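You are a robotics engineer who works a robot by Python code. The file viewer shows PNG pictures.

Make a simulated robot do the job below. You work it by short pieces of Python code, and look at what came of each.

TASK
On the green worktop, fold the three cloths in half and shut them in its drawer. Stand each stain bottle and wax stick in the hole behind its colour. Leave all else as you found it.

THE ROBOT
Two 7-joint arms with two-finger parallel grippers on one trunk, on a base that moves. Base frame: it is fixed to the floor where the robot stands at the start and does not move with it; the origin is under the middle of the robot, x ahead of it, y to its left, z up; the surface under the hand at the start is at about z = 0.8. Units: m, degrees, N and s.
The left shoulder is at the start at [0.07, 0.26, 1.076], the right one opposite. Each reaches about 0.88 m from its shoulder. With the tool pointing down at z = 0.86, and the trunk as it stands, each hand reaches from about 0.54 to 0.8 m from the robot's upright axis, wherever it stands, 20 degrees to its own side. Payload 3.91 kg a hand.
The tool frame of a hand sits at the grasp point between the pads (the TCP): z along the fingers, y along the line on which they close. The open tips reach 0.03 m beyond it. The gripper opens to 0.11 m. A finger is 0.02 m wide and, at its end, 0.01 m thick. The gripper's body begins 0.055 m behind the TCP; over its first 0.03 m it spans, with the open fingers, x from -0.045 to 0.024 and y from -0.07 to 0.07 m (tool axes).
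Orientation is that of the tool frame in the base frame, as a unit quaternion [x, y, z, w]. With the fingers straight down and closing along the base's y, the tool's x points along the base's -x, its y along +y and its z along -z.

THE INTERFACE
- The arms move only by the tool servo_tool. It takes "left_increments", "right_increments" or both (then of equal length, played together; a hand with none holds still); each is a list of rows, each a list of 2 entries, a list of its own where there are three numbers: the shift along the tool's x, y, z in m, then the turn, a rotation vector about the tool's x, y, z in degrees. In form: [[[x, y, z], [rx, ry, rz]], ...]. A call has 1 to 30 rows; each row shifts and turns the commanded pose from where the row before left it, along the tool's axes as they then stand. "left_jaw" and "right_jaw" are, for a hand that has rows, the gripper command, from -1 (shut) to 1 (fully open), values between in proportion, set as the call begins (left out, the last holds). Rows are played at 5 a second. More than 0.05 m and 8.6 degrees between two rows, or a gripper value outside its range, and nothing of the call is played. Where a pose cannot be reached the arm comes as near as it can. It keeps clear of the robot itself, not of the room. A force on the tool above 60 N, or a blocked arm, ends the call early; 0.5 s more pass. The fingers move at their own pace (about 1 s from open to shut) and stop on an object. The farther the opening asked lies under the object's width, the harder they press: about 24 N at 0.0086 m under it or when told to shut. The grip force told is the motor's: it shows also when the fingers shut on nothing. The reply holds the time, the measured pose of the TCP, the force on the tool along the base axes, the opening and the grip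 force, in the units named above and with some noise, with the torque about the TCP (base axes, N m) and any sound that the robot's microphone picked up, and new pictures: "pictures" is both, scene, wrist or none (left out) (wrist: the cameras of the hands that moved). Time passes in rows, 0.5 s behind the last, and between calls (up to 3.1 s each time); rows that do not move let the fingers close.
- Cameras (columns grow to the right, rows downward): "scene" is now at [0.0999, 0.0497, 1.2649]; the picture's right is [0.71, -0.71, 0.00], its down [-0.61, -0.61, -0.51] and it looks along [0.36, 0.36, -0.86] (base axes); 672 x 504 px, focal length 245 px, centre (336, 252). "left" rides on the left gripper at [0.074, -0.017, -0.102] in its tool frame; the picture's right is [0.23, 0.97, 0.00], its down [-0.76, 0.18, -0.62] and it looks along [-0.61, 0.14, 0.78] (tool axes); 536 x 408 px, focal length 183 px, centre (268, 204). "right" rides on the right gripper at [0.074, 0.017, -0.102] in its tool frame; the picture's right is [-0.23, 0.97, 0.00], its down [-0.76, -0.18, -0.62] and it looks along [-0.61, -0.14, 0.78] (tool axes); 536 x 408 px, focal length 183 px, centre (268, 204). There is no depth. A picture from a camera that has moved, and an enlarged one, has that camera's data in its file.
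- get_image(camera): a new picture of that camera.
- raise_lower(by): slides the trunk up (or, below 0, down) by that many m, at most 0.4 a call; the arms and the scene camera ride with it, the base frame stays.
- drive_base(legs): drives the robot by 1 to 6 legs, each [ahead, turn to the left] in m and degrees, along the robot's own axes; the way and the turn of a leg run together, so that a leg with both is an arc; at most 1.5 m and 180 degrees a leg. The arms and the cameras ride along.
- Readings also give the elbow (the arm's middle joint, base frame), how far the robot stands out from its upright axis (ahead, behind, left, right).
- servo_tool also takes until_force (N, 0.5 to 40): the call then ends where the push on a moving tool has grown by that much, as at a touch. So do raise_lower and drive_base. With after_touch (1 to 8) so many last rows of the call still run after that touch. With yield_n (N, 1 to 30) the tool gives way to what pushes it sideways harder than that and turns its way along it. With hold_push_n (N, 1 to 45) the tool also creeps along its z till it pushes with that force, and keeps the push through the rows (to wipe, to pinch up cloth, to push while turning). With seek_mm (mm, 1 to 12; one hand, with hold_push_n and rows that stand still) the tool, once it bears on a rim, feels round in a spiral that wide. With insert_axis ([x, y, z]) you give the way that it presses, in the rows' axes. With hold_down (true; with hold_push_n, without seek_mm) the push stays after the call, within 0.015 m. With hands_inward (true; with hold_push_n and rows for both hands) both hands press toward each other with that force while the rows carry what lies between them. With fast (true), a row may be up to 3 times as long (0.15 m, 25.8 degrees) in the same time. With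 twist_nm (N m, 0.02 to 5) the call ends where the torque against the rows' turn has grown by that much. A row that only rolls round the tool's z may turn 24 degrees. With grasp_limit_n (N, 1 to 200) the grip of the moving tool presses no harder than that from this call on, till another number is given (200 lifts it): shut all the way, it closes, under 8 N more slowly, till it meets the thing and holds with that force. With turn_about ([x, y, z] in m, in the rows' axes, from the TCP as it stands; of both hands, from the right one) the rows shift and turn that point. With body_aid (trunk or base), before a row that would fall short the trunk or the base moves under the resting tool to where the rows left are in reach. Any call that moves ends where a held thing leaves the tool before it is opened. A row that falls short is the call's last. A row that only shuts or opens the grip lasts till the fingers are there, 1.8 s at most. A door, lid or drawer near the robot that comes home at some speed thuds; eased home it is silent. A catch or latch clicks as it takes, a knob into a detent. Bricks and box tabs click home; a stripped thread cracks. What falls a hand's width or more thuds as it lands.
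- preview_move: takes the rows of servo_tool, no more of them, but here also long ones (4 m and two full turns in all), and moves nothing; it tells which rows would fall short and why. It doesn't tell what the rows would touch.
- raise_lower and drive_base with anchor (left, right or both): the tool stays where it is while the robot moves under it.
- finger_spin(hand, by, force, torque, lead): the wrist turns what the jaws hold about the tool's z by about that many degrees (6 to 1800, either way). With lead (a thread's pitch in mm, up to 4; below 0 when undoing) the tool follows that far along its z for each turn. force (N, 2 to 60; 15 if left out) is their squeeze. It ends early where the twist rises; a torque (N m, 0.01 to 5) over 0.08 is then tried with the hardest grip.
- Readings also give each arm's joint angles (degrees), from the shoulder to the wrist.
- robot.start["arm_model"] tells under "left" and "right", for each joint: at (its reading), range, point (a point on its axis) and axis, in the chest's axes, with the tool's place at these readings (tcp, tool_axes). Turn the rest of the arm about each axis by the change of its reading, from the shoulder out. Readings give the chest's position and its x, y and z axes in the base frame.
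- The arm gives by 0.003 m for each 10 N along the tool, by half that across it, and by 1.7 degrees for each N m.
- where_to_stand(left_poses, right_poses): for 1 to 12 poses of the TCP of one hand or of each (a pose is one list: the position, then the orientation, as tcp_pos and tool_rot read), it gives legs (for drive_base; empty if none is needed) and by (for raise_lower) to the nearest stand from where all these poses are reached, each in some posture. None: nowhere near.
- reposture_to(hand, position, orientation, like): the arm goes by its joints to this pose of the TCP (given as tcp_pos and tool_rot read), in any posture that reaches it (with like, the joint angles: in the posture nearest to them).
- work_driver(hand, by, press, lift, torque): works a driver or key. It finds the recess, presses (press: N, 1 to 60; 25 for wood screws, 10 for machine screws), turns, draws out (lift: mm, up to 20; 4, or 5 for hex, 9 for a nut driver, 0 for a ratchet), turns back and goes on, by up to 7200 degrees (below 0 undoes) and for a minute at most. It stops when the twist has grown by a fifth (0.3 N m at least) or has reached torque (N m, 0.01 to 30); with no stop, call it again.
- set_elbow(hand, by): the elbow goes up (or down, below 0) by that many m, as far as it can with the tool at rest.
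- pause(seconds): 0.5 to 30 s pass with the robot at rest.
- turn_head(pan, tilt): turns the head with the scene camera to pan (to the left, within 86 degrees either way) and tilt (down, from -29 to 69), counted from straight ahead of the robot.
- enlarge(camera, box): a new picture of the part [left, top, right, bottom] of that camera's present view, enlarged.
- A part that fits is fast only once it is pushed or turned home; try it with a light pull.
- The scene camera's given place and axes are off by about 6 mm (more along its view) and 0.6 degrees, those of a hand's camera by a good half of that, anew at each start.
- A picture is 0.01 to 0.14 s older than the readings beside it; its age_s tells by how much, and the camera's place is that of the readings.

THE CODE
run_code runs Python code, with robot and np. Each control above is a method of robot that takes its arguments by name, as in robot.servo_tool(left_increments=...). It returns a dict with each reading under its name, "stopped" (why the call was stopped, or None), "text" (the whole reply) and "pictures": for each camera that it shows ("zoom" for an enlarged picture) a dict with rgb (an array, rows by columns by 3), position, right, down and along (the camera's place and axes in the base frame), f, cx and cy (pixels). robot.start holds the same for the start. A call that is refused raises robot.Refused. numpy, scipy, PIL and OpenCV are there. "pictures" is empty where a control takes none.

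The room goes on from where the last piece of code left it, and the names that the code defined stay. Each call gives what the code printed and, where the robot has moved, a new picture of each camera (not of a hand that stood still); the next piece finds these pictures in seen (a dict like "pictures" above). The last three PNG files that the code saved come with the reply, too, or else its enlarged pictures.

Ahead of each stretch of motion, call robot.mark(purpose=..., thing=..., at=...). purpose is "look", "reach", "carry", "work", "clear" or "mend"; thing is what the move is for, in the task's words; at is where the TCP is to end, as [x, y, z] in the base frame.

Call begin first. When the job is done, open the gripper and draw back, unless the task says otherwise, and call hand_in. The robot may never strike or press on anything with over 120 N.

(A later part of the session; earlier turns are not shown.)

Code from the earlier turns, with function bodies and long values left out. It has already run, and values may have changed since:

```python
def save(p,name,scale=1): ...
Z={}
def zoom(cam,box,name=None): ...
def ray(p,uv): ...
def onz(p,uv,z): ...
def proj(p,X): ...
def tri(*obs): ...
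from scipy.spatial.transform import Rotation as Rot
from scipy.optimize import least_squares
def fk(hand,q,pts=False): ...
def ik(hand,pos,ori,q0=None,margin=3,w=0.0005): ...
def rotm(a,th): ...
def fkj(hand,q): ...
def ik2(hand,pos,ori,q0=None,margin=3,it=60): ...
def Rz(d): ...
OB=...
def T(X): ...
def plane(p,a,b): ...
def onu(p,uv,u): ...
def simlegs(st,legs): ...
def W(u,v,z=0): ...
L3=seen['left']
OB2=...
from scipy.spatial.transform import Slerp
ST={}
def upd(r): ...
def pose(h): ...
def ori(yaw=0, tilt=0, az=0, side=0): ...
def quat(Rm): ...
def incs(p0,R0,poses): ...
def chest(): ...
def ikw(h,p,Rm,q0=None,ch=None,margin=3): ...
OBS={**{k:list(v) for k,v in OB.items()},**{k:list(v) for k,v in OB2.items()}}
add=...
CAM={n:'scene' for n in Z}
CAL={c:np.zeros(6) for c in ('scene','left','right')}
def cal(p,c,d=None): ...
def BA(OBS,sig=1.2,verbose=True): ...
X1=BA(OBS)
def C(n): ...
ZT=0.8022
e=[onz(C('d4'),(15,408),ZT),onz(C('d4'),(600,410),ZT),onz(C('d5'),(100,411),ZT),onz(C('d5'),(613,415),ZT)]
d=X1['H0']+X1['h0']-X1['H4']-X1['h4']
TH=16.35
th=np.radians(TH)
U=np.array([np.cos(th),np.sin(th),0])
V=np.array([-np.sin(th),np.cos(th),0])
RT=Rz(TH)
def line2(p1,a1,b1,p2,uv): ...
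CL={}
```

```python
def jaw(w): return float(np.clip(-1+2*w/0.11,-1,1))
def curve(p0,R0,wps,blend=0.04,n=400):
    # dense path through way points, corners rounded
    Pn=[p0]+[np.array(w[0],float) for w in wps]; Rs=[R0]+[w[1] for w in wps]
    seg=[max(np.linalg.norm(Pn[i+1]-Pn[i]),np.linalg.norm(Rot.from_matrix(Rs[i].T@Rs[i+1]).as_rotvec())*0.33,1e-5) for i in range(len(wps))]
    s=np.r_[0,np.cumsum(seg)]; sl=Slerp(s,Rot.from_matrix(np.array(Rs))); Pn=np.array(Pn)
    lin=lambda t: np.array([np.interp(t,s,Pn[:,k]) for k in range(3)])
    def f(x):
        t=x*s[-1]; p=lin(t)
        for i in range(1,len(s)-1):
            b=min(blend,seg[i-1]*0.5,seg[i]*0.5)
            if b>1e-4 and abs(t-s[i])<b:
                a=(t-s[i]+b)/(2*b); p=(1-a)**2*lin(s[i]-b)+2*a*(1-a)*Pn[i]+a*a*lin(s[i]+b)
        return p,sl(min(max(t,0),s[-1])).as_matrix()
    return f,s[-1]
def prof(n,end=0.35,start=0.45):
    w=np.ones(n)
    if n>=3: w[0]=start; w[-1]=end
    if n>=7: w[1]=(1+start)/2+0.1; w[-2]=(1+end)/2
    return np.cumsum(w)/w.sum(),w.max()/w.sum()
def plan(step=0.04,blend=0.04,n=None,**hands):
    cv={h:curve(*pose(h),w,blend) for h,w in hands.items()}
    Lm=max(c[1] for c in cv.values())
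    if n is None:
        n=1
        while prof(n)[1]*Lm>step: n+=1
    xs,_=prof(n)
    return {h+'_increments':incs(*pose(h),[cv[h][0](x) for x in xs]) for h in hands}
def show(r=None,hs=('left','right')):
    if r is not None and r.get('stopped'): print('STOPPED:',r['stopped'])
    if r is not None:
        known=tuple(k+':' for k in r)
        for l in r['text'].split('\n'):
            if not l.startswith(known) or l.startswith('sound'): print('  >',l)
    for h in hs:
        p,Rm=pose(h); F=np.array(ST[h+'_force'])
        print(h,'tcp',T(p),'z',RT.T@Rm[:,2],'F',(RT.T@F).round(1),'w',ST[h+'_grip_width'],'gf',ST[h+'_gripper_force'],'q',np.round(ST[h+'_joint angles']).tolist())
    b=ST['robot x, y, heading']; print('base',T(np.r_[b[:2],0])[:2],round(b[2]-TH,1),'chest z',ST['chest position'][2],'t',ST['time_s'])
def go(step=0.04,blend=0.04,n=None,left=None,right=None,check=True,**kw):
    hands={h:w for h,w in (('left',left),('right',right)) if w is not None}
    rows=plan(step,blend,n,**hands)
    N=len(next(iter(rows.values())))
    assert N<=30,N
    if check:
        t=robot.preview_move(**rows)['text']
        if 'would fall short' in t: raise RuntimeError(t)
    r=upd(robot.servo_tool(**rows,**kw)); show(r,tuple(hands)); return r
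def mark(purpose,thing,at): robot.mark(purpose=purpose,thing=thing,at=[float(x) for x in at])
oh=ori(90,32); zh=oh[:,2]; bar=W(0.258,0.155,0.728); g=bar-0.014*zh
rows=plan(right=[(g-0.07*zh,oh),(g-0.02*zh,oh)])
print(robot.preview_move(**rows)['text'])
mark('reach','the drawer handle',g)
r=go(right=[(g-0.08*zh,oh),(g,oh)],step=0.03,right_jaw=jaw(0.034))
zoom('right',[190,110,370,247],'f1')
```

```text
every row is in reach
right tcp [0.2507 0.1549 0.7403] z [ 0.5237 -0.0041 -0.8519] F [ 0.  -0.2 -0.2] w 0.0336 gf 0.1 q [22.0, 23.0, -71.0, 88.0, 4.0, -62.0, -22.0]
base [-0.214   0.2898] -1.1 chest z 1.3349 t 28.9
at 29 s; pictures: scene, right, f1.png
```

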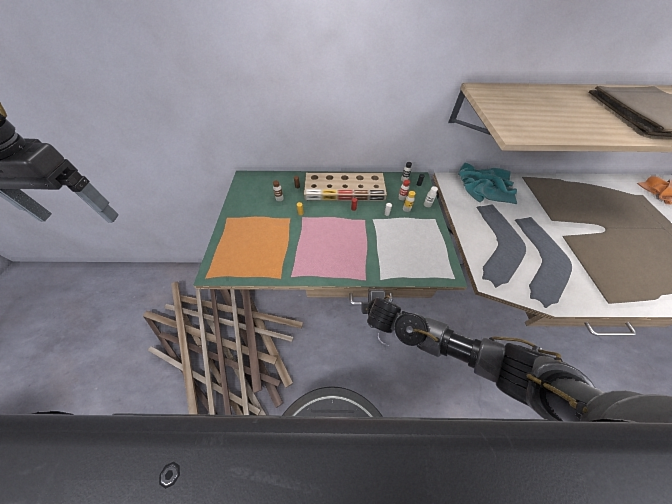

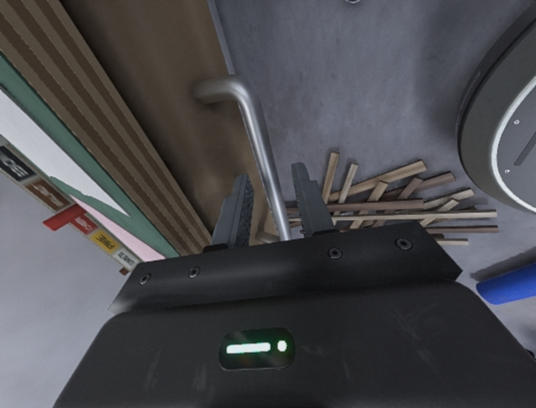

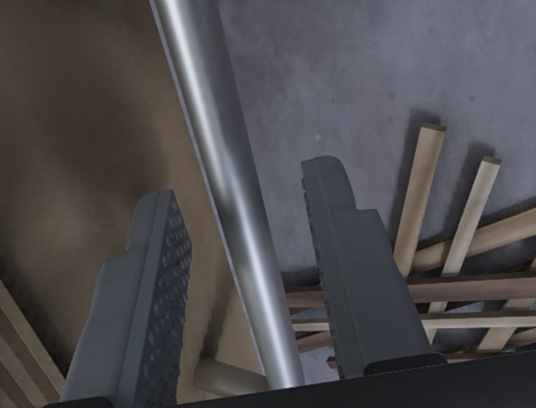

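```python
CAM['f1']='right'
for uv in [(190,20),(235,200),(285,380)]:
    print('bar',T(line2(C('e1'),(329,110),(362,345),C('f1'),uv)))
mark('work','the drawer (pull it open)',g-0.24*U)
r=upd(robot.servo_tool(right_increments=[[[0,0,0],[0,0,0]]],right_jaw=-1)); show(r,('right',))
r=go(right=[(g-0.05*U,oh)],step=0.015,yield_n=10)
```

```text
bar [0.2593 0.103  0.7259]
bar [0.2582 0.1448 0.7285]
bar [0.2606 0.2181 0.7253]
right tcp [0.2509 0.1549 0.74  ] z [ 0.5245 -0.0041 -0.8514] F [-0.4  0.   0.2] w 0.012 gf 24.0 q [22.0, 23.0, -71.0, 88.0, 4.0, -62.0, -22.0]
base [-0.214   0.2898] -1.1 chest z 1.3349 t 29.8
right tcp [0.2058 0.1551 0.74  ] z [ 0.5376 -0.0031 -0.8432] F [10.3  1.1  1.2] w 0.012 gf 24.0 q [22.0, 26.0, -81.0, 93.0, 17.0, -65.0, -24.0]
base [-0.214   0.2898] -1.1 chest z 1.335 t 31.2
at 31 s; pictures: scene, right
```

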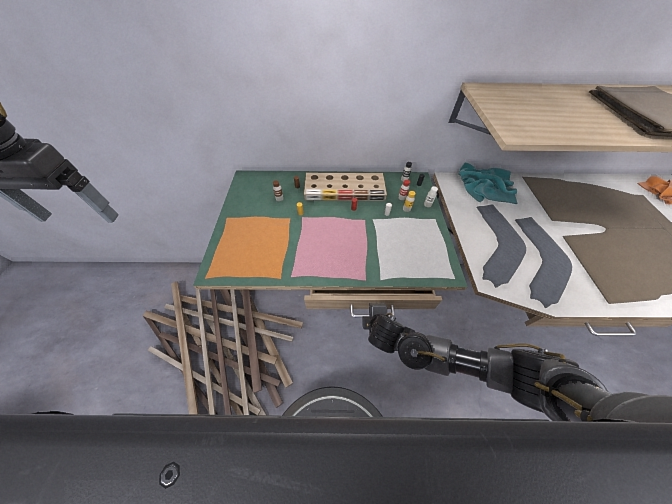

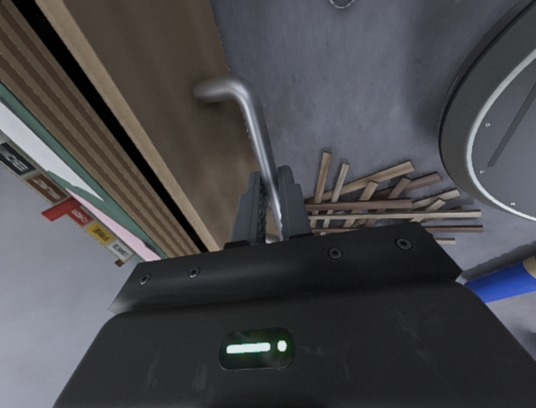

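```python
r=go(right=[(g-0.185*U,oh)],step=0.02,yield_n=10)
zoom('scene',[285,270,465,405],'f2'); CAM['f2']='scene'
```

```text
right tcp [0.0652 0.1553 0.7407] z [ 0.5368  0.0019 -0.8437] F [10.8 -0.7  5. ] w 0.012 gf 23.8 q [26.0, 22.0, -123.0, 101.0, 76.0, -72.0, -44.0]
base [-0.214   0.2898] -1.1 chest z 1.3351 t 33.5
at 33 s; pictures: scene, right, f2.png
```

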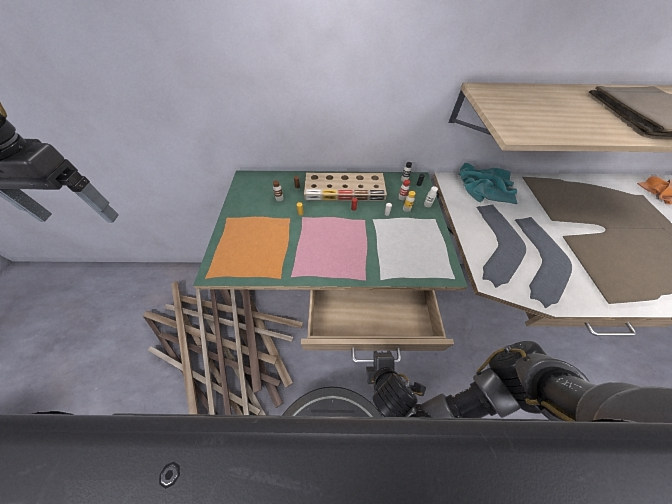

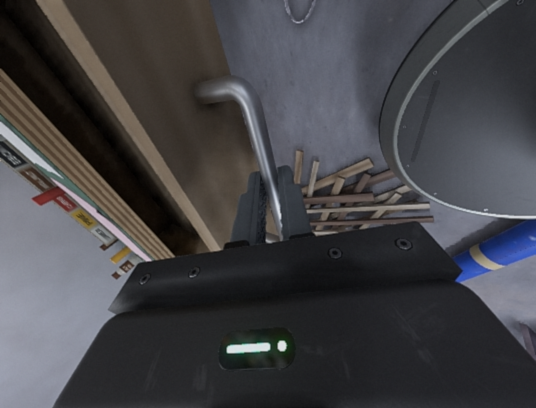

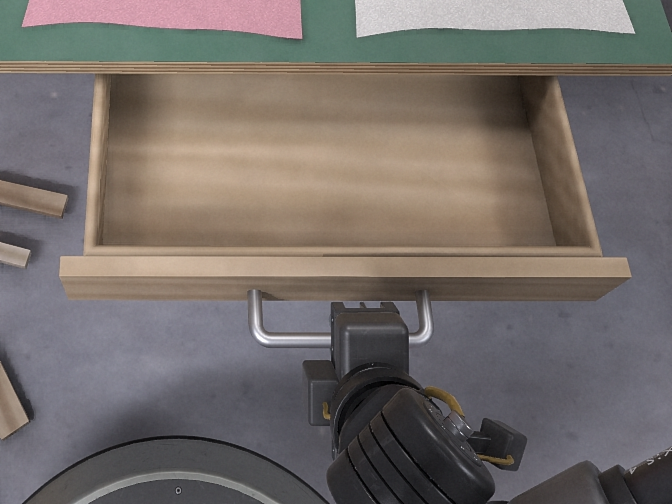

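```python
c=C('f2')
uf=0.2977-0.185
print('front top',T(onu(c,(60,277),uf)),T(onu(c,(631,278),uf)),'bottom',T(onu(c,(68,299),uf)),T(onu(c,(597,301),uf)))
zf=T(onu(c,(345,277),uf))[2]
print('front inner',T(onz(c,(345,257),zf)))
for z in (0.76,0.765):
    print(z,'box top inner',T(onz(c,(98,246),z)),T(onz(c,(590,247),z)),T(onz(c,(106,76),z)),T(onz(c,(546,77),z)))
vr=T(onz(c,(590,247),0.762))[1]
def onv(p,uv,v):
    o,d=ray(p,uv); return o+d*(v-o@V)/(d@V)
print('floor right',T(onv(c,(556,245),vr)),T(onv(c,(522,90),vr)))
for d in (0.22,0.24,0.26):
    print(d,robot.preview_move(**plan(step=0.02,right=[(g-d*U,oh)]))['text'])
```

```text
front top [0.1127 0.3846 0.7692] [ 0.1127 -0.0747  0.7633] bottom [0.1127 0.3851 0.6991] [ 0.1127 -0.0753  0.6884]
front inner [0.1284 0.1556 0.7678]
0.76 box top inner [0.1397 0.3565 0.76  ] [ 0.1383 -0.0492  0.76  ] [0.2934 0.3574 0.76  ] [ 0.2929 -0.0482  0.76  ]
0.765 box top inner [0.1382 0.3561 0.765 ] [ 0.1369 -0.047   0.765 ] [0.291 0.357 0.765] [ 0.2904 -0.046   0.765 ]
floor right [ 0.1593 -0.0483  0.6941] [ 0.309  -0.0483  0.6986]
0.22 every row is in reach
0.24 every row is in reach
0.26 every row is in reach
at 33 s; pictures: scene
```

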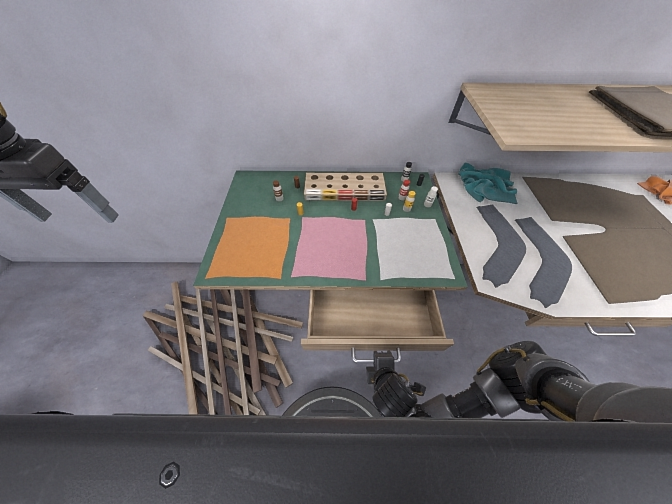

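```python
r=go(right=[(g-0.252*U,oh)],step=0.012,until_force=10)
```

```text
right tcp [-0.0007  0.1556  0.7408] z [ 0.5264  0.0002 -0.8502] F [11.1  1.9  3.4] w 0.012 gf 23.8 q [2.0, 23.0, -99.0, 103.0, 83.0, -56.0, -73.0]
base [-0.214   0.2898] -1.0 chest z 1.3352 t 36.7
at 37 s; pictures: scene, right
```

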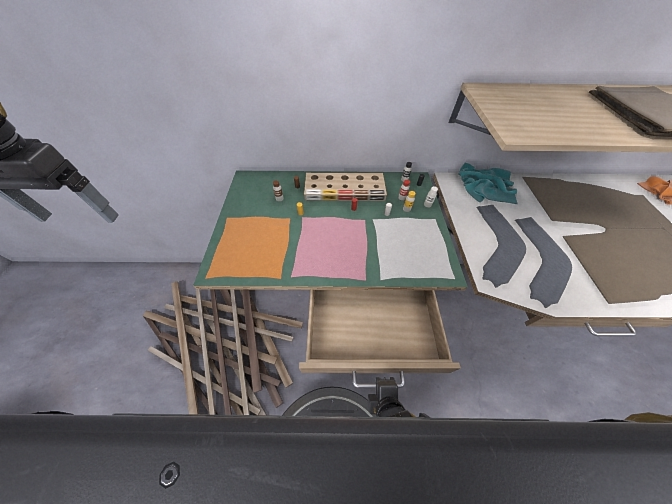

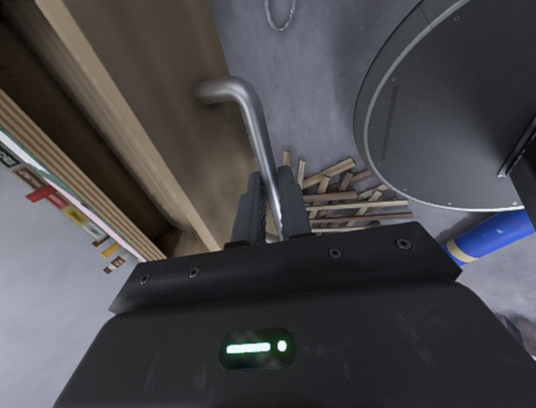

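```python
Sx=cal(seen['scene'],'scene');Rx=cal(seen['right'],'right')
BAT=np.array([T(onz(Sx,uv,0.02))[:2] for uv in [(292,384),(303,324),(293,339),(283,405),(264,414),(245,414)]]); print(BAT)
L3c=cal(L3,'left')
print('L3',[T(onz(L3c,uv,0.02))[:2] for uv in [(241,14),(231,36),(256,1),(219,103),(229,89)]])
print('blue roll',[T(onz(Rx,uv,0.05))[:2] for uv in [(450,255),(490,240),(535,222)]])
print('base rim',[T(onz(Rx,uv,0.25))[:2] for uv in [(365,110),(400,185),(470,208),(410,30)]],'column',[T(onz(Rx,uv,0.25))[:2] for uv in [(499,172),(535,118)]])
def chst(ub,vb,hd,z): return W(ub,vb,z),Rz(TH+hd)
def feas(h,u,v,z,tilt,ch,q0=None,az=0):
    s=1 if h=='left' else -1
    for seed in ([q0] if q0 is not None else [])+[[20,15,-30,80,0,-90,-60],[20,15,-70,90,10,-80,-20],[10,5,0,80,0,-80,-90]]:
        q,e,P=ikw(h,W(u,v,z),ori(-90*s,tilt,az),seed,ch,margin=4)
        if e<1e-3: return q
    return None
PIN={'white':((0.448,0.099),(0.452,-0.095)),'pink':((0.457,0.388),(0.444,0.194)),'orange':((0.452,0.679),(0.451,0.485))}
for cz in (1.27,1.30,1.335):
  for ub,vb in ((-0.11,0.27),(-0.14,0.28),(-0.17,0.29)):
    out=[]
    for nm,rng in (('white',range(-30,-5,4)),('pink',range(-8,9,4)),('orange',range(10,35,4))):
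        ok=[hd for hd in rng if all(feas(h,*PIN[nm][i],0.832,0,chst(ub,vb,hd,cz)) is not None for i,h in enumerate(('left','right')))]
        out.append((nm,ok))
    print(cz,ub,vb,out)
```

```text
[[ 0.0989  0.5111]
 [ 0.4289  0.4756]
 [ 0.3379  0.5287]
 [ 0.0022  0.5482]
 [-0.0365  0.6403]
 [-0.0361  0.7369]]
L3 [array([0.0051, 0.5608]), array([0.097 , 0.5192]), array([-0.0541,  0.6263]), array([0.4272, 0.4728]), array([0.338 , 0.5284])]
blue roll [array([-0.3462,  0.9535]), array([-0.4214,  0.813 ]), array([-0.4808,  0.6936])]
base rim [array([0.0246, 0.243 ]), array([-0.0903,  0.4668]), array([-0.2569,  0.5181]), array([-0.0438,  0.1019])] column [array([-0.2685,  0.4033]), array([-0.2715,  0.2839])]
1.27 -0.11 0.27 [('white', [-30, -26, -22, -18, -14]), ('pink', [-4, 0, 4]), ('orange', [18, 22, 26])]
1.27 -0.14 0.28 [('white', [-22, -18, -14]), ('pink', [-8, -4, 0, 4, 8]), ('orange', [18, 22])]
1.27 -0.17 0.29 [('white', []), ('pink', [-8, -4, 0, 4, 8]), ('orange', [])]
1.3 -0.11 0.27 [('white', [-26, -22, -18, -14]), ('pink', [-8, -4, 0, 4, 8]), ('orange', [18, 22, 26])]
1.3 -0.14 0.28 [('white', [-18, -14]), ('pink', [-8, -4, 0, 4, 8]), ('orange', [18])]
1.3 -0.17 0.29 [('white', []), ('pink', [-8, -4, 0, 4, 8]), ('orange', [])]
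1.335 -0.11 0.27 [('white', [-22, -18, -14]), ('pink', [-8, -4, 0, 4, 8]), ('orange', [18, 22])]
1.335 -0.14 0.28 [('white', [-18]), ('pink', [-8, -4, 0, 4, 8]), ('orange', [])]
1.335 -0.17 0.29 [('white', []), ('pink', [-8, -4, 0, 4]), ('orange', [])]
at 37 s; pictures: none, as the robot has not moved
```

```python
for cz in (1.31,1.35):
  for hd in (-18,0):
    ch=chst(-0.11,0.26,hd,cz)
    print('chest',cz,'heading',hd)
    for (u,z) in ((0.45,0.90),(0.43,0.98),(0.33,0.98),(0.26,0.96),(0.26,0.86),(0.20,0.80),(0.125,0.74)):
        s=''
        for h,v in (('left',0.251),('right',0.057)):
            for tilt in (0,5,10,15,20,25,30,35,40,50):
                q=feas(h,u,v,z,tilt,ch)
                if q is not None: break
            s+=' %s tilt %d %s'%(h,tilt,None if q is None else q.round(0).astype(int).tolist())
        print('  ',u,z,s)
```

```text
chest 1.31 heading -18
   0.45 0.9  left tilt 10 [21, 0, -19, 98, 4, -110, -57] right tilt 0 [38, -16, -17, 64, -8, -104, -78]
   0.43 0.98  left tilt 35 [28, 18, -47, 119, 4, -109, -31] right tilt 15 [31, -14, -20, 91, -6, -110, -78]
   0.33 0.98  left tilt 50 None right tilt 25 [16, -5, -28, 118, -5, -110, -75]
   0.26 0.96  left tilt 50 None right tilt 25 [7, 1, -32, 129, -4, -111, -71]
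   0.26 0.86  left tilt 15 [8, 15, -52, 121, 4, -109, -24] right tilt 10 [5, -3, -27, 111, -7, -107, -75]
   0.2 0.8  left tilt 0 [-4, 7, -41, 114, 7, -107, -38] right tilt 0 [-2, -2, -26, 107, -8, -107, -75]
   0.125 0.74  left tilt 0 [-7, 12, -54, 108, 9, -95, -26] right tilt 0 [-11, 6, -29, 108, -7, -95, -71]
chest 1.31 heading 0
   0.45 0.9  left tilt 0 [34, -17, -24, 70, 1, -107, -62] right tilt 10 [22, -3, -5, 95, -6, -108, -79]
   0.43 0.98  left tilt 20 [32, -9, -39, 96, 2, -110, -52] right tilt 25 [19, 1, -10, 115, -2, -109, -78]
   0.33 0.98  left tilt 40 [36, 7, -72, 118, -4, -110, -14] right tilt 30 [6, 10, -20, 135, 2, -109, -70]
   0.26 0.96  left tilt 50 None right tilt 50 None
   0.26 0.86  left tilt 10 [12, -1, -52, 107, 2, -109, -40] right tilt 10 [-6, 4, -14, 125, 0, -108, -75]
   0.2 0.8  left tilt 0 [3, -2, -49, 102, 3, -106, -43] right tilt 0 [-13, 3, -13, 120, 0, -106, -76]
   0.125 0.74  left tilt 0 [-2, 4, -60, 100, 3, -96, -34] right tilt 0 [-24, 8, -18, 117, 1, -91, -71]
chest 1.35 heading -18
   0.45 0.9  left tilt 0 [22, -4, -12, 88, 2, -110, -62] right tilt 0 [37, -15, -17, 57, -8, -98, -77]
   0.43 0.98  left tilt 25 [22, 11, -36, 112, 6, -108, -43] right tilt 5 [33, -15, -18, 79, -7, -111, -79]
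   0.33 0.98  left tilt 50 None right tilt 20 [15, -6, -27, 112, -6, -108, -75]
   0.26 0.96  left tilt 50 None right tilt 20 [5, 0, -30, 123, -5, -108, -73]
   0.26 0.86  left tilt 0 [0, 3, -32, 112, 7, -110, -46] right tilt 0 [7, -6, -24, 100, -8, -109, -76]
   0.2 0.8  left tilt 0 [-5, 7, -41, 108, 9, -99, -39] right tilt 0 [-2, 0, -26, 101, -8, -99, -74]
   0.125 0.74  left tilt 0 [-8, 10, -53, 101, 11, -87, -29] right tilt 0 [-10, 7, -31, 100, -7, -88, -70]
chest 1.35 heading 0
   0.45 0.9  left tilt 0 [33, -17, -24, 64, 1, -101, -62] right tilt 0 [25, -4, -3, 83, -8, -109, -79]
   0.43 0.98  left tilt 10 [30, -13, -33, 87, 2, -110, -57] right tilt 20 [17, -1, -8, 109, -4, -107, -78]
   0.33 0.98  left tilt 25 [25, 1, -57, 111, 1, -110, -34] right tilt 25 [4, 7, -17, 129, 1, -107, -72]
   0.26 0.96  left tilt 30 [26, 8, -73, 119, -4, -111, -12] right tilt 20 [-5, 11, -20, 136, 2, -109, -69]
   0.26 0.86  left tilt 0 [8, -6, -43, 98, 3, -108, -50] right tilt 0 [-4, 0, -10, 115, -2, -111, -78]
   0.2 0.8  left tilt 0 [2, -2, -50, 96, 4, -99, -44] right tilt 0 [-14, 3, -12, 113, -2, -98, -76]
   0.125 0.74  left tilt 0 [-2, 3, -60, 92, 5, -88, -36] right tilt 0 [-23, 8, -17, 109, -1, -84, -70]
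at 37 s; pictures: none, as the robot has not moved
```

```python
p,o=pose('right'); zh=o[:,2]
oR=ori(90,0); oL=ori(-90,0)
wp=[(p-0.012*zh,o),(p-0.07*zh,ori(90,28)),(W(0.12,0.17,0.88),ori(90,20)),(W(0.33,0.19,0.93),ori(90,12)),(W(0.41,0.194,0.93),ori(90,5))]
print(robot.preview_move(**plan(right=wp,step=0.045))['text'])
pl_=W(0.41,0.388,0.945); ol_=ori(-90,8)
q,e,P=ikw('left',pl_,ol_,[25,10,-40,80,0,-100,-50]); print(q.round(0),e)
c,A=chest(); q0=np.array(ST['left_joint angles'])
for s in np.linspace(0,1,9):
    pp,oo,J,PP=fkj('left',q0+(q-q0)*s); print(round(s,2),T(c+A@pp),T(c+A@PP[5]))
```

```text
right hand would fall short: row 5, 6, 7, 8, 9, 10, 11, 12, 13, 14 (row 5: the arm would meet the robot's body; short by 0.04 m and 2.0 degrees; another posture of the arm reaches the last pose; with body_aid the robot looks for a place from which the rows are in reach)
[  36.   -8.  -14.   75.   -3. -104.  -69.] 3.092258990533476e-06
0.0 [0.2216 0.7431 1.2223] [0.2219 0.743  1.4123]
0.12 [0.2762 0.8072 1.2101] [0.2014 0.8244 1.3839]
0.25 [0.3157 0.8724 1.1854] [0.1864 0.8795 1.3245]
0.38 [0.3416 0.9199 1.1342] [0.1884 0.8976 1.2444]
0.5 [0.3633 0.925  1.0566] [0.2134 0.8718 1.1605]
0.62 [0.3887 0.8682 0.9715] [0.2592 0.8004 1.0928]
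0.75 [0.4156 0.7463 0.9094] [0.315  0.688  1.0596]
0.88 [0.4294 0.5759 0.8971] [0.3632 0.5453 1.0725]
1.0 [0.41  0.388 0.945] [0.3835 0.388  1.1331]
at 37 s; pictures: scene
```

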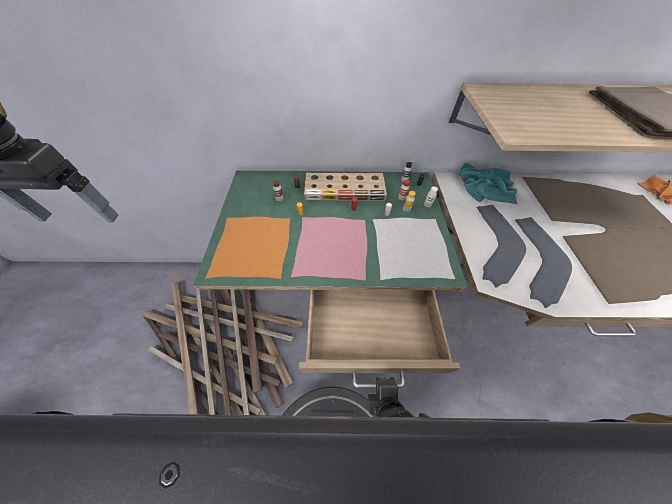

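```python
def pv(step=0.045,blend=0.04,**hands):
    rows=plan(step,blend,**hands); t=robot.preview_move(**rows)['text']
    return t.split('\nat ')[0]
endp=(W(0.41,0.194,0.93),ori(90,5))
cands={
'a':[(p-0.035*zh,o),(W(-0.01,0.155,0.81),ori(90,15)),(W(0.10,0.16,0.83),ori(90,10)),(W(0.30,0.18,0.88),ori(90,8)),endp],
'b':[(p-0.035*zh,o),(W(-0.01,0.11,0.815),ori(90,25)),(W(0.10,0.09,0.84),ori(90,20)),(W(0.30,0.14,0.89),ori(90,10)),endp],
'c':[(p-0.035*zh,o),(W(-0.005,0.155,0.81),ori(90,30)),(W(0.10,0.16,0.825),ori(90,28)),(W(0.30,0.18,0.88),ori(90,15)),endp],
}
for k,w in cands.items(): print(k,pv(right=w))
```

```text
a right hand would fall short: row 4, 5, 6, 7, 8, 9, 10, 11, 12, 13, 14, 15 (row 4: the arm would meet the robot's body; short by 0.008 m and 2.0 degrees; another posture of the arm reaches the last pose; with body_aid the robot looks for a place from which the rows are in reach)
b right hand would fall short: row 5, 6, 7, 8, 9, 10, 11, 12, 13, 14, 15 (row 5: the arm would meet the robot's body; short by 0.008 m and 0.0 degrees; another posture of the arm reaches the last pose; with body_aid the robot looks for a place from which the rows are in reach)
c right hand would fall short: row 6, 7, 8, 9, 10, 11, 12, 13, 14 (row 6: the arm would meet the robot's body; short by 0.01 m and 1.0 degrees; another posture of the arm reaches the last pose; with body_aid the robot looks for a place from which the rows are in reach)
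at 37 s; pictures: scene
```

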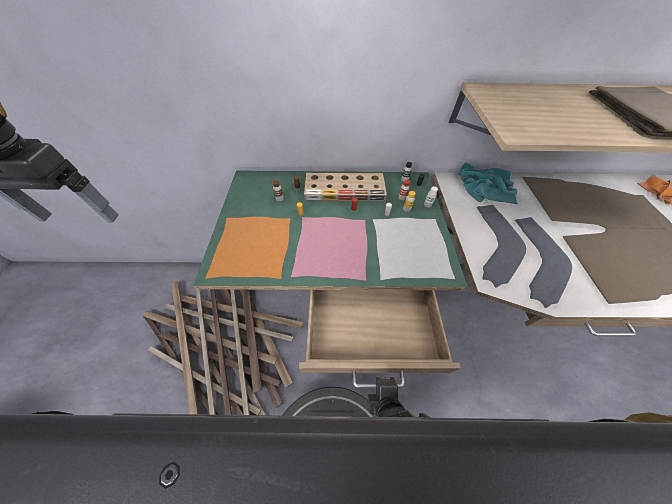

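```python
print(fkj('right',ST['right_joint angles'])[3])
cands={
'd':[(p-0.035*zh,o),(W(-0.02,0.155,0.80),ori(90,32))],
'e':[(p-0.035*zh,o),(W(-0.01,0.05,0.81),ori(90,30)),(W(0.10,0.0,0.83),ori(90,28)),(W(0.30,0.10,0.88),ori(90,15)),endp],
'f':[(p-0.035*zh,o),(W(-0.01,0.155,0.805),ori(70,25)),(W(0.10,0.16,0.82),ori(60,20)),(W(0.25,0.18,0.86),ori(80,15)),endp],
'g':[(p-0.035*zh,o),(W(-0.01,0.155,0.805),ori(105,25)),(W(0.10,0.16,0.82),ori(120,20)),(W(0.25,0.18,0.86),ori(110,15)),endp],
'h':[(p-0.035*zh,o),(W(-0.01,0.155,0.805),ori(90,25,side=15)),(W(0.10,0.16,0.82),ori(90,20,side=25)),(W(0.25,0.18,0.86),ori(90,15,side=15)),endp],
'i':[(p-0.035*zh,o),(W(-0.01,0.155,0.805),ori(90,25,side=-15)),(W(0.10,0.16,0.82),ori(90,20,side=-20)),(W(0.25,0.18,0.86),ori(90,15,side=-10)),endp],
}
for k,w in cands.items(): print(k,pv(right=w))
```

```text
[[ 0.0698 -0.1881  0.    ]
 [ 0.0698 -0.2604 -0.    ]
 [ 0.0729 -0.3043 -0.1048]
 [ 0.0757 -0.3781 -0.361 ]
 [ 0.0413 -0.1567 -0.429 ]
 [ 0.1159 -0.1362 -0.4329]
 [ 0.145  -0.1356 -0.4795]]
d every row is in reach
e every row is in reach
f right hand would fall short: row 7, 8, 9, 10, 11, 12, 13, 14, 15, 16 (row 7: the arm would meet the robot's body; short by 0.031 m and 3.0 degrees; another posture of the arm reaches the last pose; with body_aid the robot looks for a place from which the rows are in reach)
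g right hand would fall short: row 6, 7, 8, 9, 10, 11, 12, 13, 14, 15 (row 6: joint 5, 7 at its end (1 is at the shoulder); short by 0.019 m and 3.0 degrees; another posture of the arm reaches the last pose; with body_aid the robot looks for a place from which the rows are in reach)
h every row is in reach
i right hand would fall short: row 4, 5, 6, 7, 8, 9, 10, 11, 12, 13, 14, 15 (row 4: the arm would meet the robot's body; short by 0.008 m and 2.0 degrees; another posture of the arm reaches the last pose; with body_aid the robot looks for a place from which the rows are in reach)
at 37 s; pictures: scene
```

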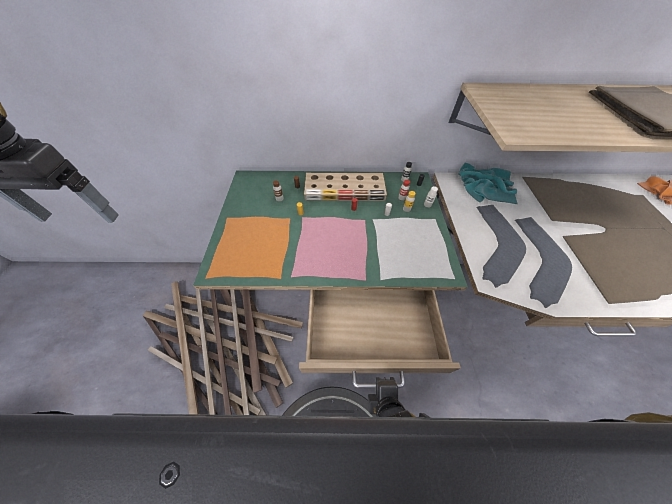

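```python
ZR=[[0,0,0],[0,0,0]]
def go(step=0.04,blend=0.04,n=None,left=None,right=None,check=True,pre=0,post=0,**kw):
    hands={h:w for h,w in (('left',left),('right',right)) if w is not None}
    rows=plan(step,blend,n,**hands)
    rows={k:[ZR]*pre+v+[ZR]*post for k,v in rows.items()}
    N=len(next(iter(rows.values())))
    assert N<=30,N
    if check:
        t=robot.preview_move(**rows)['text']
        if 'would fall short' in t: raise RuntimeError(t)
    r=upd(robot.servo_tool(**rows,**kw)); show(r,tuple(hands)); return r
wp=[(p-0.035*zh,o),(W(-0.01,0.15,0.81),ori(90,25,side=12)),(W(0.10,0.14,0.835),ori(90,20,side=22)),(W(0.25,0.17,0.88),ori(90,15,side=13)),(W(0.42,0.194,0.94),ori(90,5))]
print(pv(right=wp))
mark('reach','the pink cloth',W(0.444,0.194,0.832))
r=go(right=wp,step=0.045,pre=1,right_jaw=jaw(0.036))
mark('reach','the pink cloth',W(0.457,0.388,0.832))
pl_=W(0.42,0.40,0.96); ol_=ori(-90,8)
q,e,P=ikw('left',pl_,ol_,[25,10,-40,80,0,-100,-50]); print(q.round(0),e)
r=upd(robot.reposture_to(hand='left',position=[float(x) for x in pl_],orientation=quat(ol_),like=[float(x) for x in q])); show(r)
```

```text
every row is in reach
right tcp [0.4164 0.1918 0.9353] z [ 0.0732  0.0021 -0.9973] F [-0.1 -0.1  0.1] w 0.0356 gf 0.0 q [78.0, 2.0, -94.0, 46.0, -75.0, -9.0, 43.0]
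base [-0.214   0.2898] -1.1 chest z 1.3343 t 42.0
[  38.   -8.  -13.   75.   -3. -105.  -71.] 5.240120517965205e-06
left tcp [0.4205 0.4002 0.9594] z [ 0.1385  0.0011 -0.9904] F [ 0.3 -0.2  0. ] w 0.11 gf 0.1 q [38.0, -8.0, -14.0, 74.0, 0.0, -105.0, -74.0]
right tcp [0.4167 0.1913 0.9349] z [ 0.0732  0.0021 -0.9973] F [-0.2 -0.   0. ] w 0.0356 gf 0.1 q [78.0, 2.0, -94.0, 45.0, -75.0, -9.0, 43.0]
base [-0.214   0.2898] -1.1 chest z 1.3355 t 47.5
at 48 s; pictures: scene, right, left
```

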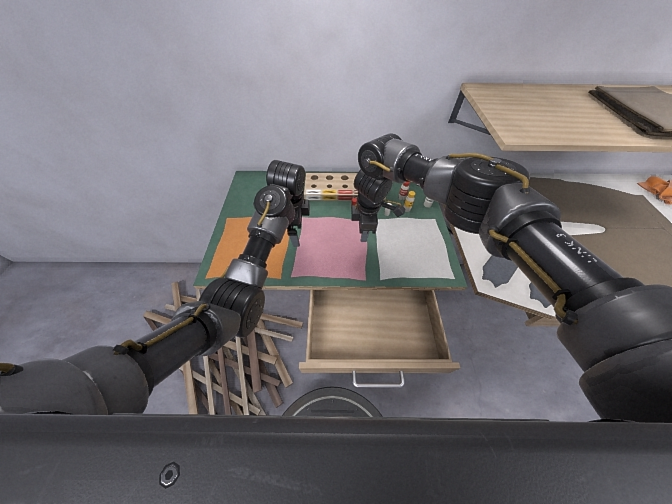

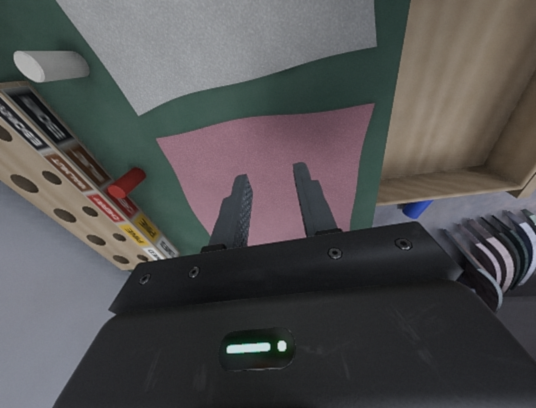

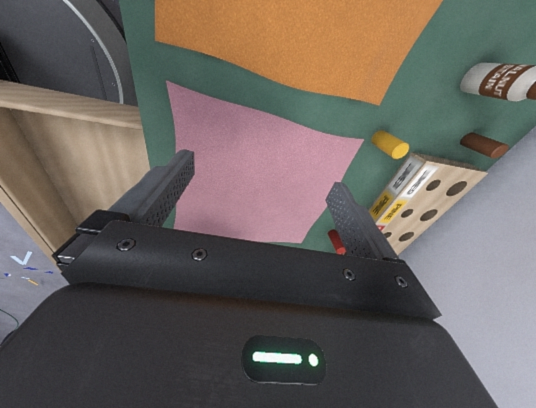

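```python
Lc=cal(seen['left'],'left');Rc=cal(seen['right'],'right')
print([T(onz(Lc,uv,0.803))[:2] for uv in [(166,81),(364,139.5),(265,112)]],[T(onz(Rc,uv,0.803))[:2] for uv in [(157,138),(374,103),(270,115)]])
def pvl(**hands):
    rows={h+'_increments':incs(*pose(h),w) for h,w in hands.items()}
    return robot.preview_move(**rows)['text'].split('\nat ')[0]
def two(u,v,z,tilt,half=0.097,side=0,du=0):
    return (W(u+du,v+half,z),ori(-90,tilt,side=-side)),(W(u-du,v-half,z),ori(90,tilt,side=side))
seq=[two(0.4505,0.291,0.86,0,du=0.0065),two(0.4505,0.291,0.83,0,du=0.0065),two(0.4505,0.291,0.90,5,du=0.0065),two(0.44,0.291,0.97,15),two(0.33,0.22,0.97,25),two(0.255,0.16,0.95,30),two(0.255,0.16,0.86,20),two(0.19,0.16,0.80,12),two(0.125,0.16,0.74,8)]
print(pvl(left=[s[0] for s in seq],right=[s[1] for s in seq]))
```

```text
[array([0.3205, 0.4307]), array([0.5923, 0.4136]), array([0.4349, 0.4216])] [array([0.5773, 0.1613]), array([0.3071, 0.18  ]), array([0.4218, 0.1668])]
left hand would fall short: row 2 (row 2: the arm is stretched; short by 0.007 m and 0.0 degrees; another posture of the arm reaches the last pose; with body_aid the robot looks for a place from which the rows are in reach)
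at 48 s; pictures: scene
```

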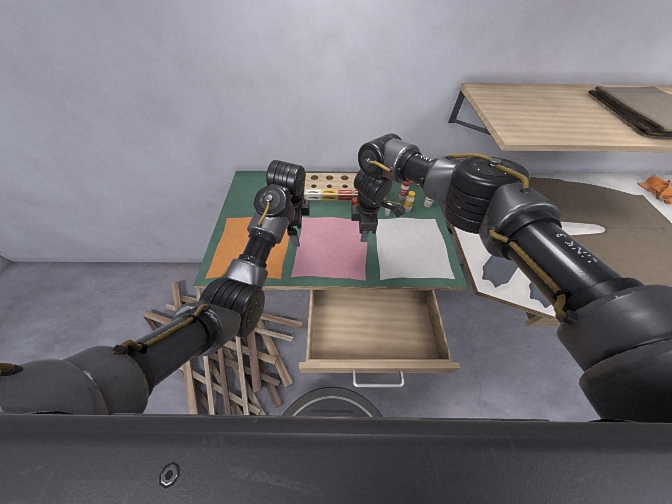

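```python
r=upd(robot.raise_lower(by=-0.05)); show(r)
def two(u,v,z,tilt,half=0.097,side=0,az=0):
    d=Rz(az)@np.array([0,half,0])
    return (W(u+d[0],v+d[1],z),ori(-90,tilt,az=az,side=-side)),(W(u-d[0],v-d[1],z),ori(90,tilt,az=az,side=side))
seq=[two(0.4505,0.2935,0.86,0,az=-3),two(0.4505,0.2935,0.82,0,az=-3),two(0.4505,0.291,0.90,5,az=-3),two(0.44,0.291,0.97,15),two(0.33,0.22,0.97,28),two(0.255,0.16,0.95,35),two(0.255,0.16,0.86,20),two(0.19,0.16,0.80,12),two(0.125,0.16,0.74,8)]
print(pvl(left=[s[0] for s in seq],right=[s[1] for s in seq]))
```

```text
left tcp [0.4204 0.4002 0.9102] z [ 0.1385  0.0011 -0.9904] F [0.  0.1 0.2] w 0.11 gf 0.1 q [38.0, -8.0, -12.0, 74.0, -5.0, -105.0, -70.0]
right tcp [0.4167 0.191  0.8855] z [ 0.0748  0.0033 -0.9972] F [-0.5 -0.2  0. ] w 0.0356 gf 0.1 q [78.0, 2.0, -94.0, 45.0, -75.0, -9.0, 43.0]
base [-0.214   0.2898] -1.1 chest z 1.2854 t 48.8
left hand would fall short: row 6 (row 6: the arm would meet the robot's body; short by 0.048 m and 3.0 degrees; another posture of the arm reaches the last pose; with body_aid the robot looks for a place from which the rows are in reach)
right hand would fall short: row 4, 5, 6, 7, 8, 9 (row 4: the arm would meet the robot's body; short by 0.028 m and 4.0 degrees; another posture of the arm reaches the last pose; with body_aid the robot looks for a place from which the rows are in reach)
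at 49 s; pictures: scene, right, left
```

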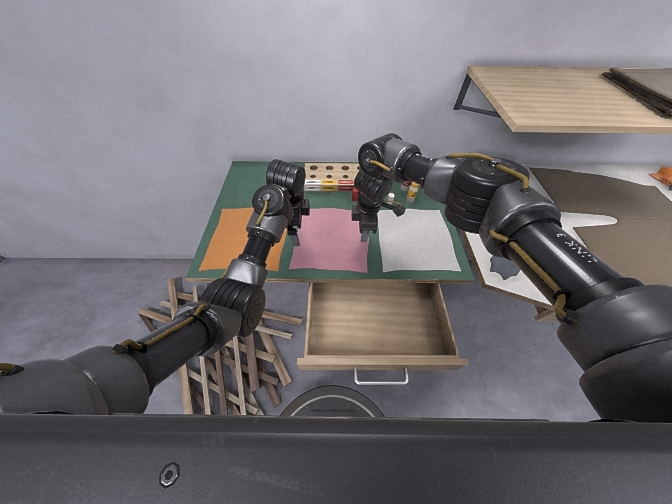

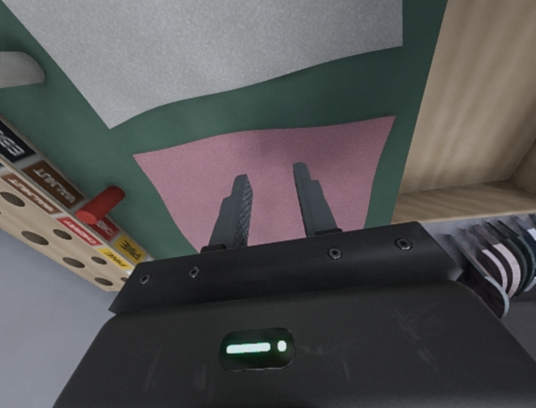

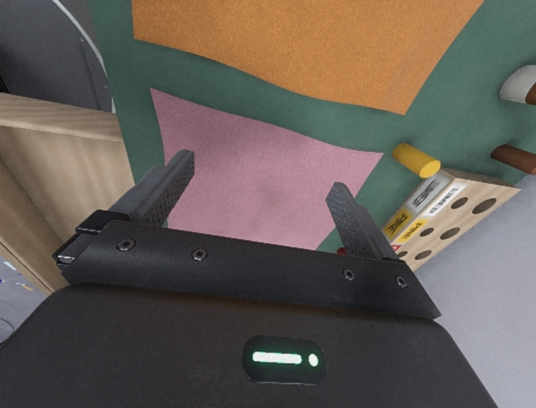

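```python
for dzz in (0.10,0.14):
  for sd in (0,10):
    seq=[two(0.4505,0.2935,0.83,0,az=-3),two(0.44,0.291,0.975-dzz,5,side=sd/2),two(0.33,0.22,0.975-dzz,10,side=sd),two(0.255,0.16,0.95-dzz,10,side=sd),two(0.255,0.16,0.86-dzz,10,side=sd),two(0.19,0.16,0.80-dzz,10,side=sd),two(0.125,0.16,0.74-dzz,8,side=sd)]
    print(dzz,sd,pvl(left=[s[0] for s in seq],right=[s[1] for s in seq]))
```

```text
0.1 0 left hand would fall short: row 5, 6, 7 (row 5: the arm would meet the robot's body; short by 0.056 m and 0.0 degrees; another posture of the arm reaches the last pose; with body_aid the robot looks for a place from which the rows are in reach)
0.1 10 left hand would fall short: row 5, 6, 7 (row 5: the arm would meet the robot's body; short by 0.09 m and 0.0 degrees; another posture of the arm reaches the last pose; with body_aid the robot looks for a place from which the rows are in reach)
0.14 0 left hand would fall short: row 4, 5, 6, 7 (row 4: the arm would meet the robot's body; short by 0.012 m and 0.0 degrees; another posture of the arm reaches the last pose; with body_aid the robot looks for a place from which the rows are in reach)
0.14 10 left hand would fall short: row 3, 4 (row 3: the arm would meet the robot's body; short by 0.033 m and 2.0 degrees; another posture of the arm reaches the last pose; with body_aid the robot looks for a place from which the rows are in reach)
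at 49 s; pictures: scene
```

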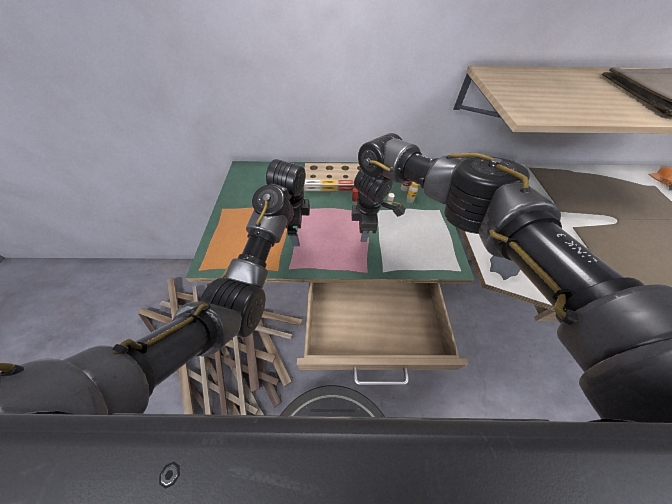

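```python
def short(t):
    import re
    return re.sub(r'; another posture.*?\)',')',t).replace('\n',' || ')
dzz=0.12
def mk(tilts,sd=0,half=0.097,vd=0.16,az=0):
    pts=[(0.44,0.291,0.975),(0.33,(0.29+vd)/2,0.975),(0.255,vd,0.95),(0.255,vd,0.86),(0.19,vd,0.80),(0.125,vd,0.74)]
    return [two(0.4505,0.2935,0.83,0,az=-3)]+[two(u,v,z-dzz,t,side=sd,half=half,az=az) for (u,v,z),t in zip(pts,tilts)]
for nm,seq in [('base',mk([5,10,10,10,10,8])),('tilt',mk([10,25,30,25,15,10])),('v.2',mk([5,10,10,10,10,8],vd=0.205)),('v.2tilt',mk([10,25,30,25,15,10],vd=0.205)),('sd20',mk([5,15,20,15,10,8],sd=20))]:
    print(nm,'both:',short(pvl(left=[s[0] for s in seq],right=[s[1] for s in seq])))
    print(nm,'left:',short(pvl(left=[s[0] for s in seq])))
```

```text
base both: left hand would fall short: row 5, 6, 7 (row 5: the arm would meet the robot's body; short by 0.079 m and 0.0 degrees)
base left: left hand would fall short: row 5, 6, 7 (row 5: the arm would meet the robot's body; short by 0.079 m and 0.0 degrees)
tilt both: every row is in reach
tilt left: every row is in reach
v.2 both: every row is in reach
v.2 left: every row is in reach
v.2tilt both: every row is in reach
v.2tilt left: every row is in reach
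sd20 both: left hand would fall short: row 3, 4 (row 3: the arm would meet the robot's body; short by 0.054 m and 4.0 degrees)
sd20 left: left hand would fall short: row 3, 4 (row 3: the arm would meet the robot's body; short by 0.054 m and 4.0 degrees)
at 49 s; pictures: scene
```

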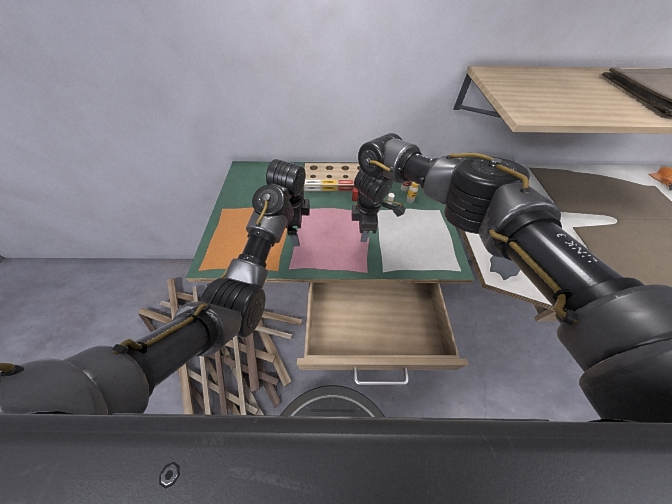

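```python
mark('reach','the pink cloth',W(0.4505,0.2935,0.833))
a=two(0.4505,0.2935,0.862,0,az=-3); b=two(0.4505,0.2935,0.838,0,az=-3)
r=go(left=[a[0],b[0]],right=[a[1],b[1]],step=0.02,left_jaw=jaw(0.04),right_jaw=jaw(0.04))
r=upd(robot.servo_tool(left_increments=[ZR]*6,right_increments=[ZR]*6,hold_push_n=7)); show(r)
```

```text
left tcp [0.4554 0.3901 0.8376] z [ 0.0005  0.0028 -1.    ] F [ 0.4 -0.   0.4] w 0.0396 gf 0.1 q [49.0, -10.0, -9.0, 39.0, -4.0, -89.0, -73.0]
right tcp [0.4453 0.1972 0.8379] z [ 0.0056 -0.0009 -1.    ] F [-0.2  0.1  0.4] w 0.0396 gf 0.1 q [65.0, -9.0, -24.0, 9.0, -48.0, -66.0, -25.0]
base [-0.214   0.2897] -1.1 chest z 1.2855 t 51.4
left tcp [0.4556 0.3904 0.8318] z [ 0.0049  0.0035 -1.    ] F [1.8 0.7 6.6] w 0.0396 gf 0.3 q [50.0, -10.0, -9.0, 37.0, -4.0, -87.0, -73.0]
right tcp [0.4446 0.1973 0.8312] z [ 0.0056 -0.0009 -1.    ] F [ 0.  -0.9  7.5] w 0.0396 gf 0.1 q [64.0, -10.0, -23.0, 9.0, -43.0, -66.0, -29.0]
base [-0.214   0.2898] -1.1 chest z 1.2856 t 52.8
at 53 s; pictures: scene, right, left
```

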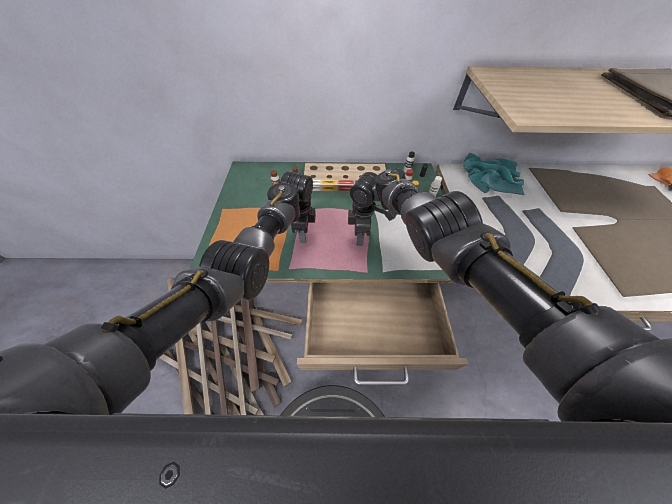

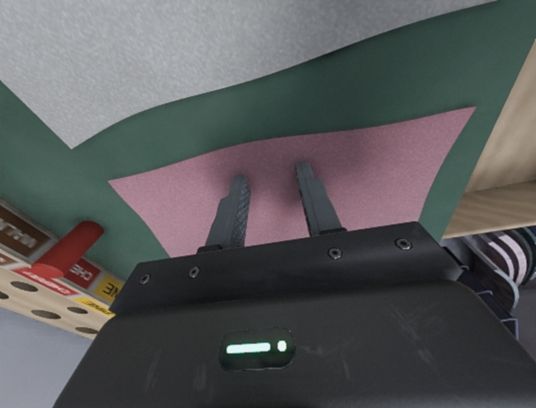

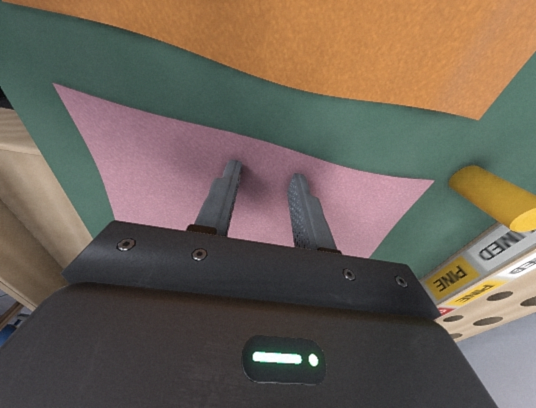

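```python
mark('work','the pink cloth (pinch its middle line)',W(0.4505,0.2935,0.832))
r=upd(robot.servo_tool(left_increments=[ZR]*7,right_increments=[ZR]*7,hold_push_n=7,left_jaw=-1,right_jaw=-1,grasp_limit_n=20)); show(r)
zoom('left',[170,90,370,242],'g1'); zoom('right',[170,90,370,242],'g2')
```

```text
left tcp [0.456  0.3898 0.832 ] z [ 0.0056 -0.0009 -1.    ] F [2.3 0.4 6.6] w 0.0024 gf 23.3 q [50.0, -10.0, -9.0, 37.0, -4.0, -87.0, -73.0]
right tcp [0.4445 0.1979 0.8312] z [ 0.0023 -0.0033 -1.    ] F [-1.9  0.2  7.7] w 0.0024 gf 21.3 q [64.0, -10.0, -23.0, 9.0, -43.0, -66.0, -29.0]
base [-0.214   0.2897] -1.1 chest z 1.2855 t 55.5
at 56 s; pictures: scene, right, left, g1.png, g2.png
```

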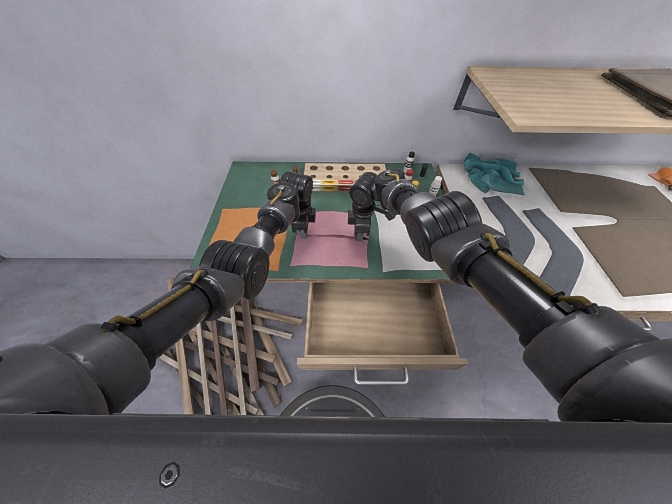

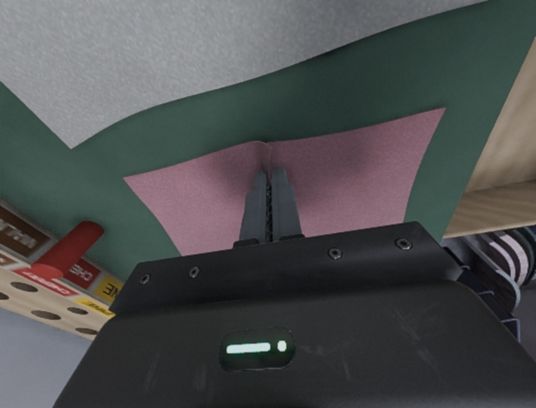

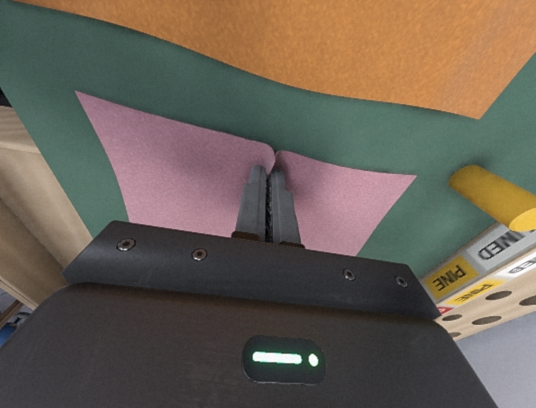

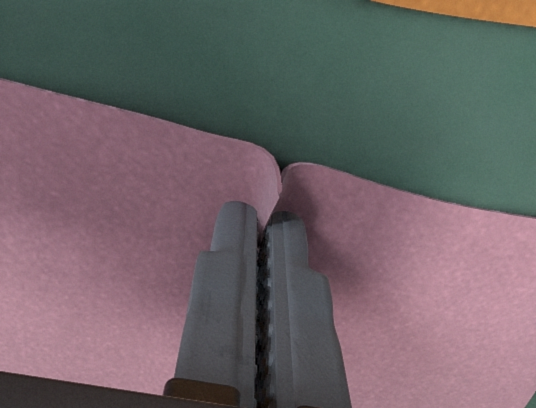

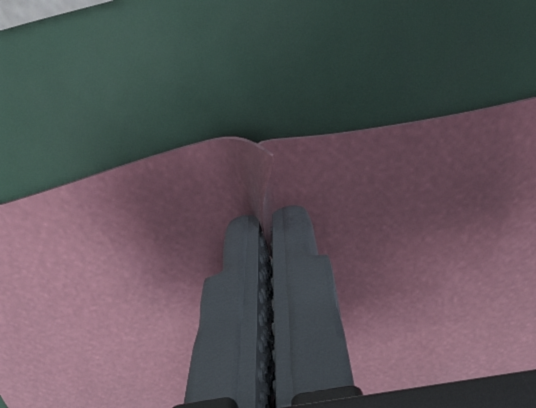

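```python
mark('work','the pink cloth (fold it in half)',W(0.45,0.2935,0.96))
r=upd(robot.raise_lower(by=0.13)); show(r)
zoom('scene',[260,190,410,302],'g3')
```

```text
left tcp [0.4562 0.3897 0.9565] z [-0.0016 -0.0012 -1.    ] F [ 0.1 -0.5  0.3] w 0.0024 gf 24.7 q [50.0, -10.0, -9.0, 36.0, -4.0, -86.0, -74.0]
right tcp [0.4451 0.1972 0.9571] z [ 0.0012 -0.0016 -1.    ] F [-0.2  0.5  0. ] w 0.0024 gf 21.7 q [64.0, -10.0, -23.0, 9.0, -43.0, -66.0, -29.0]
base [-0.214   0.2897] -1.1 chest z 1.4144 t 57.9
at 58 s; pictures: scene, right, left, g3.png
```

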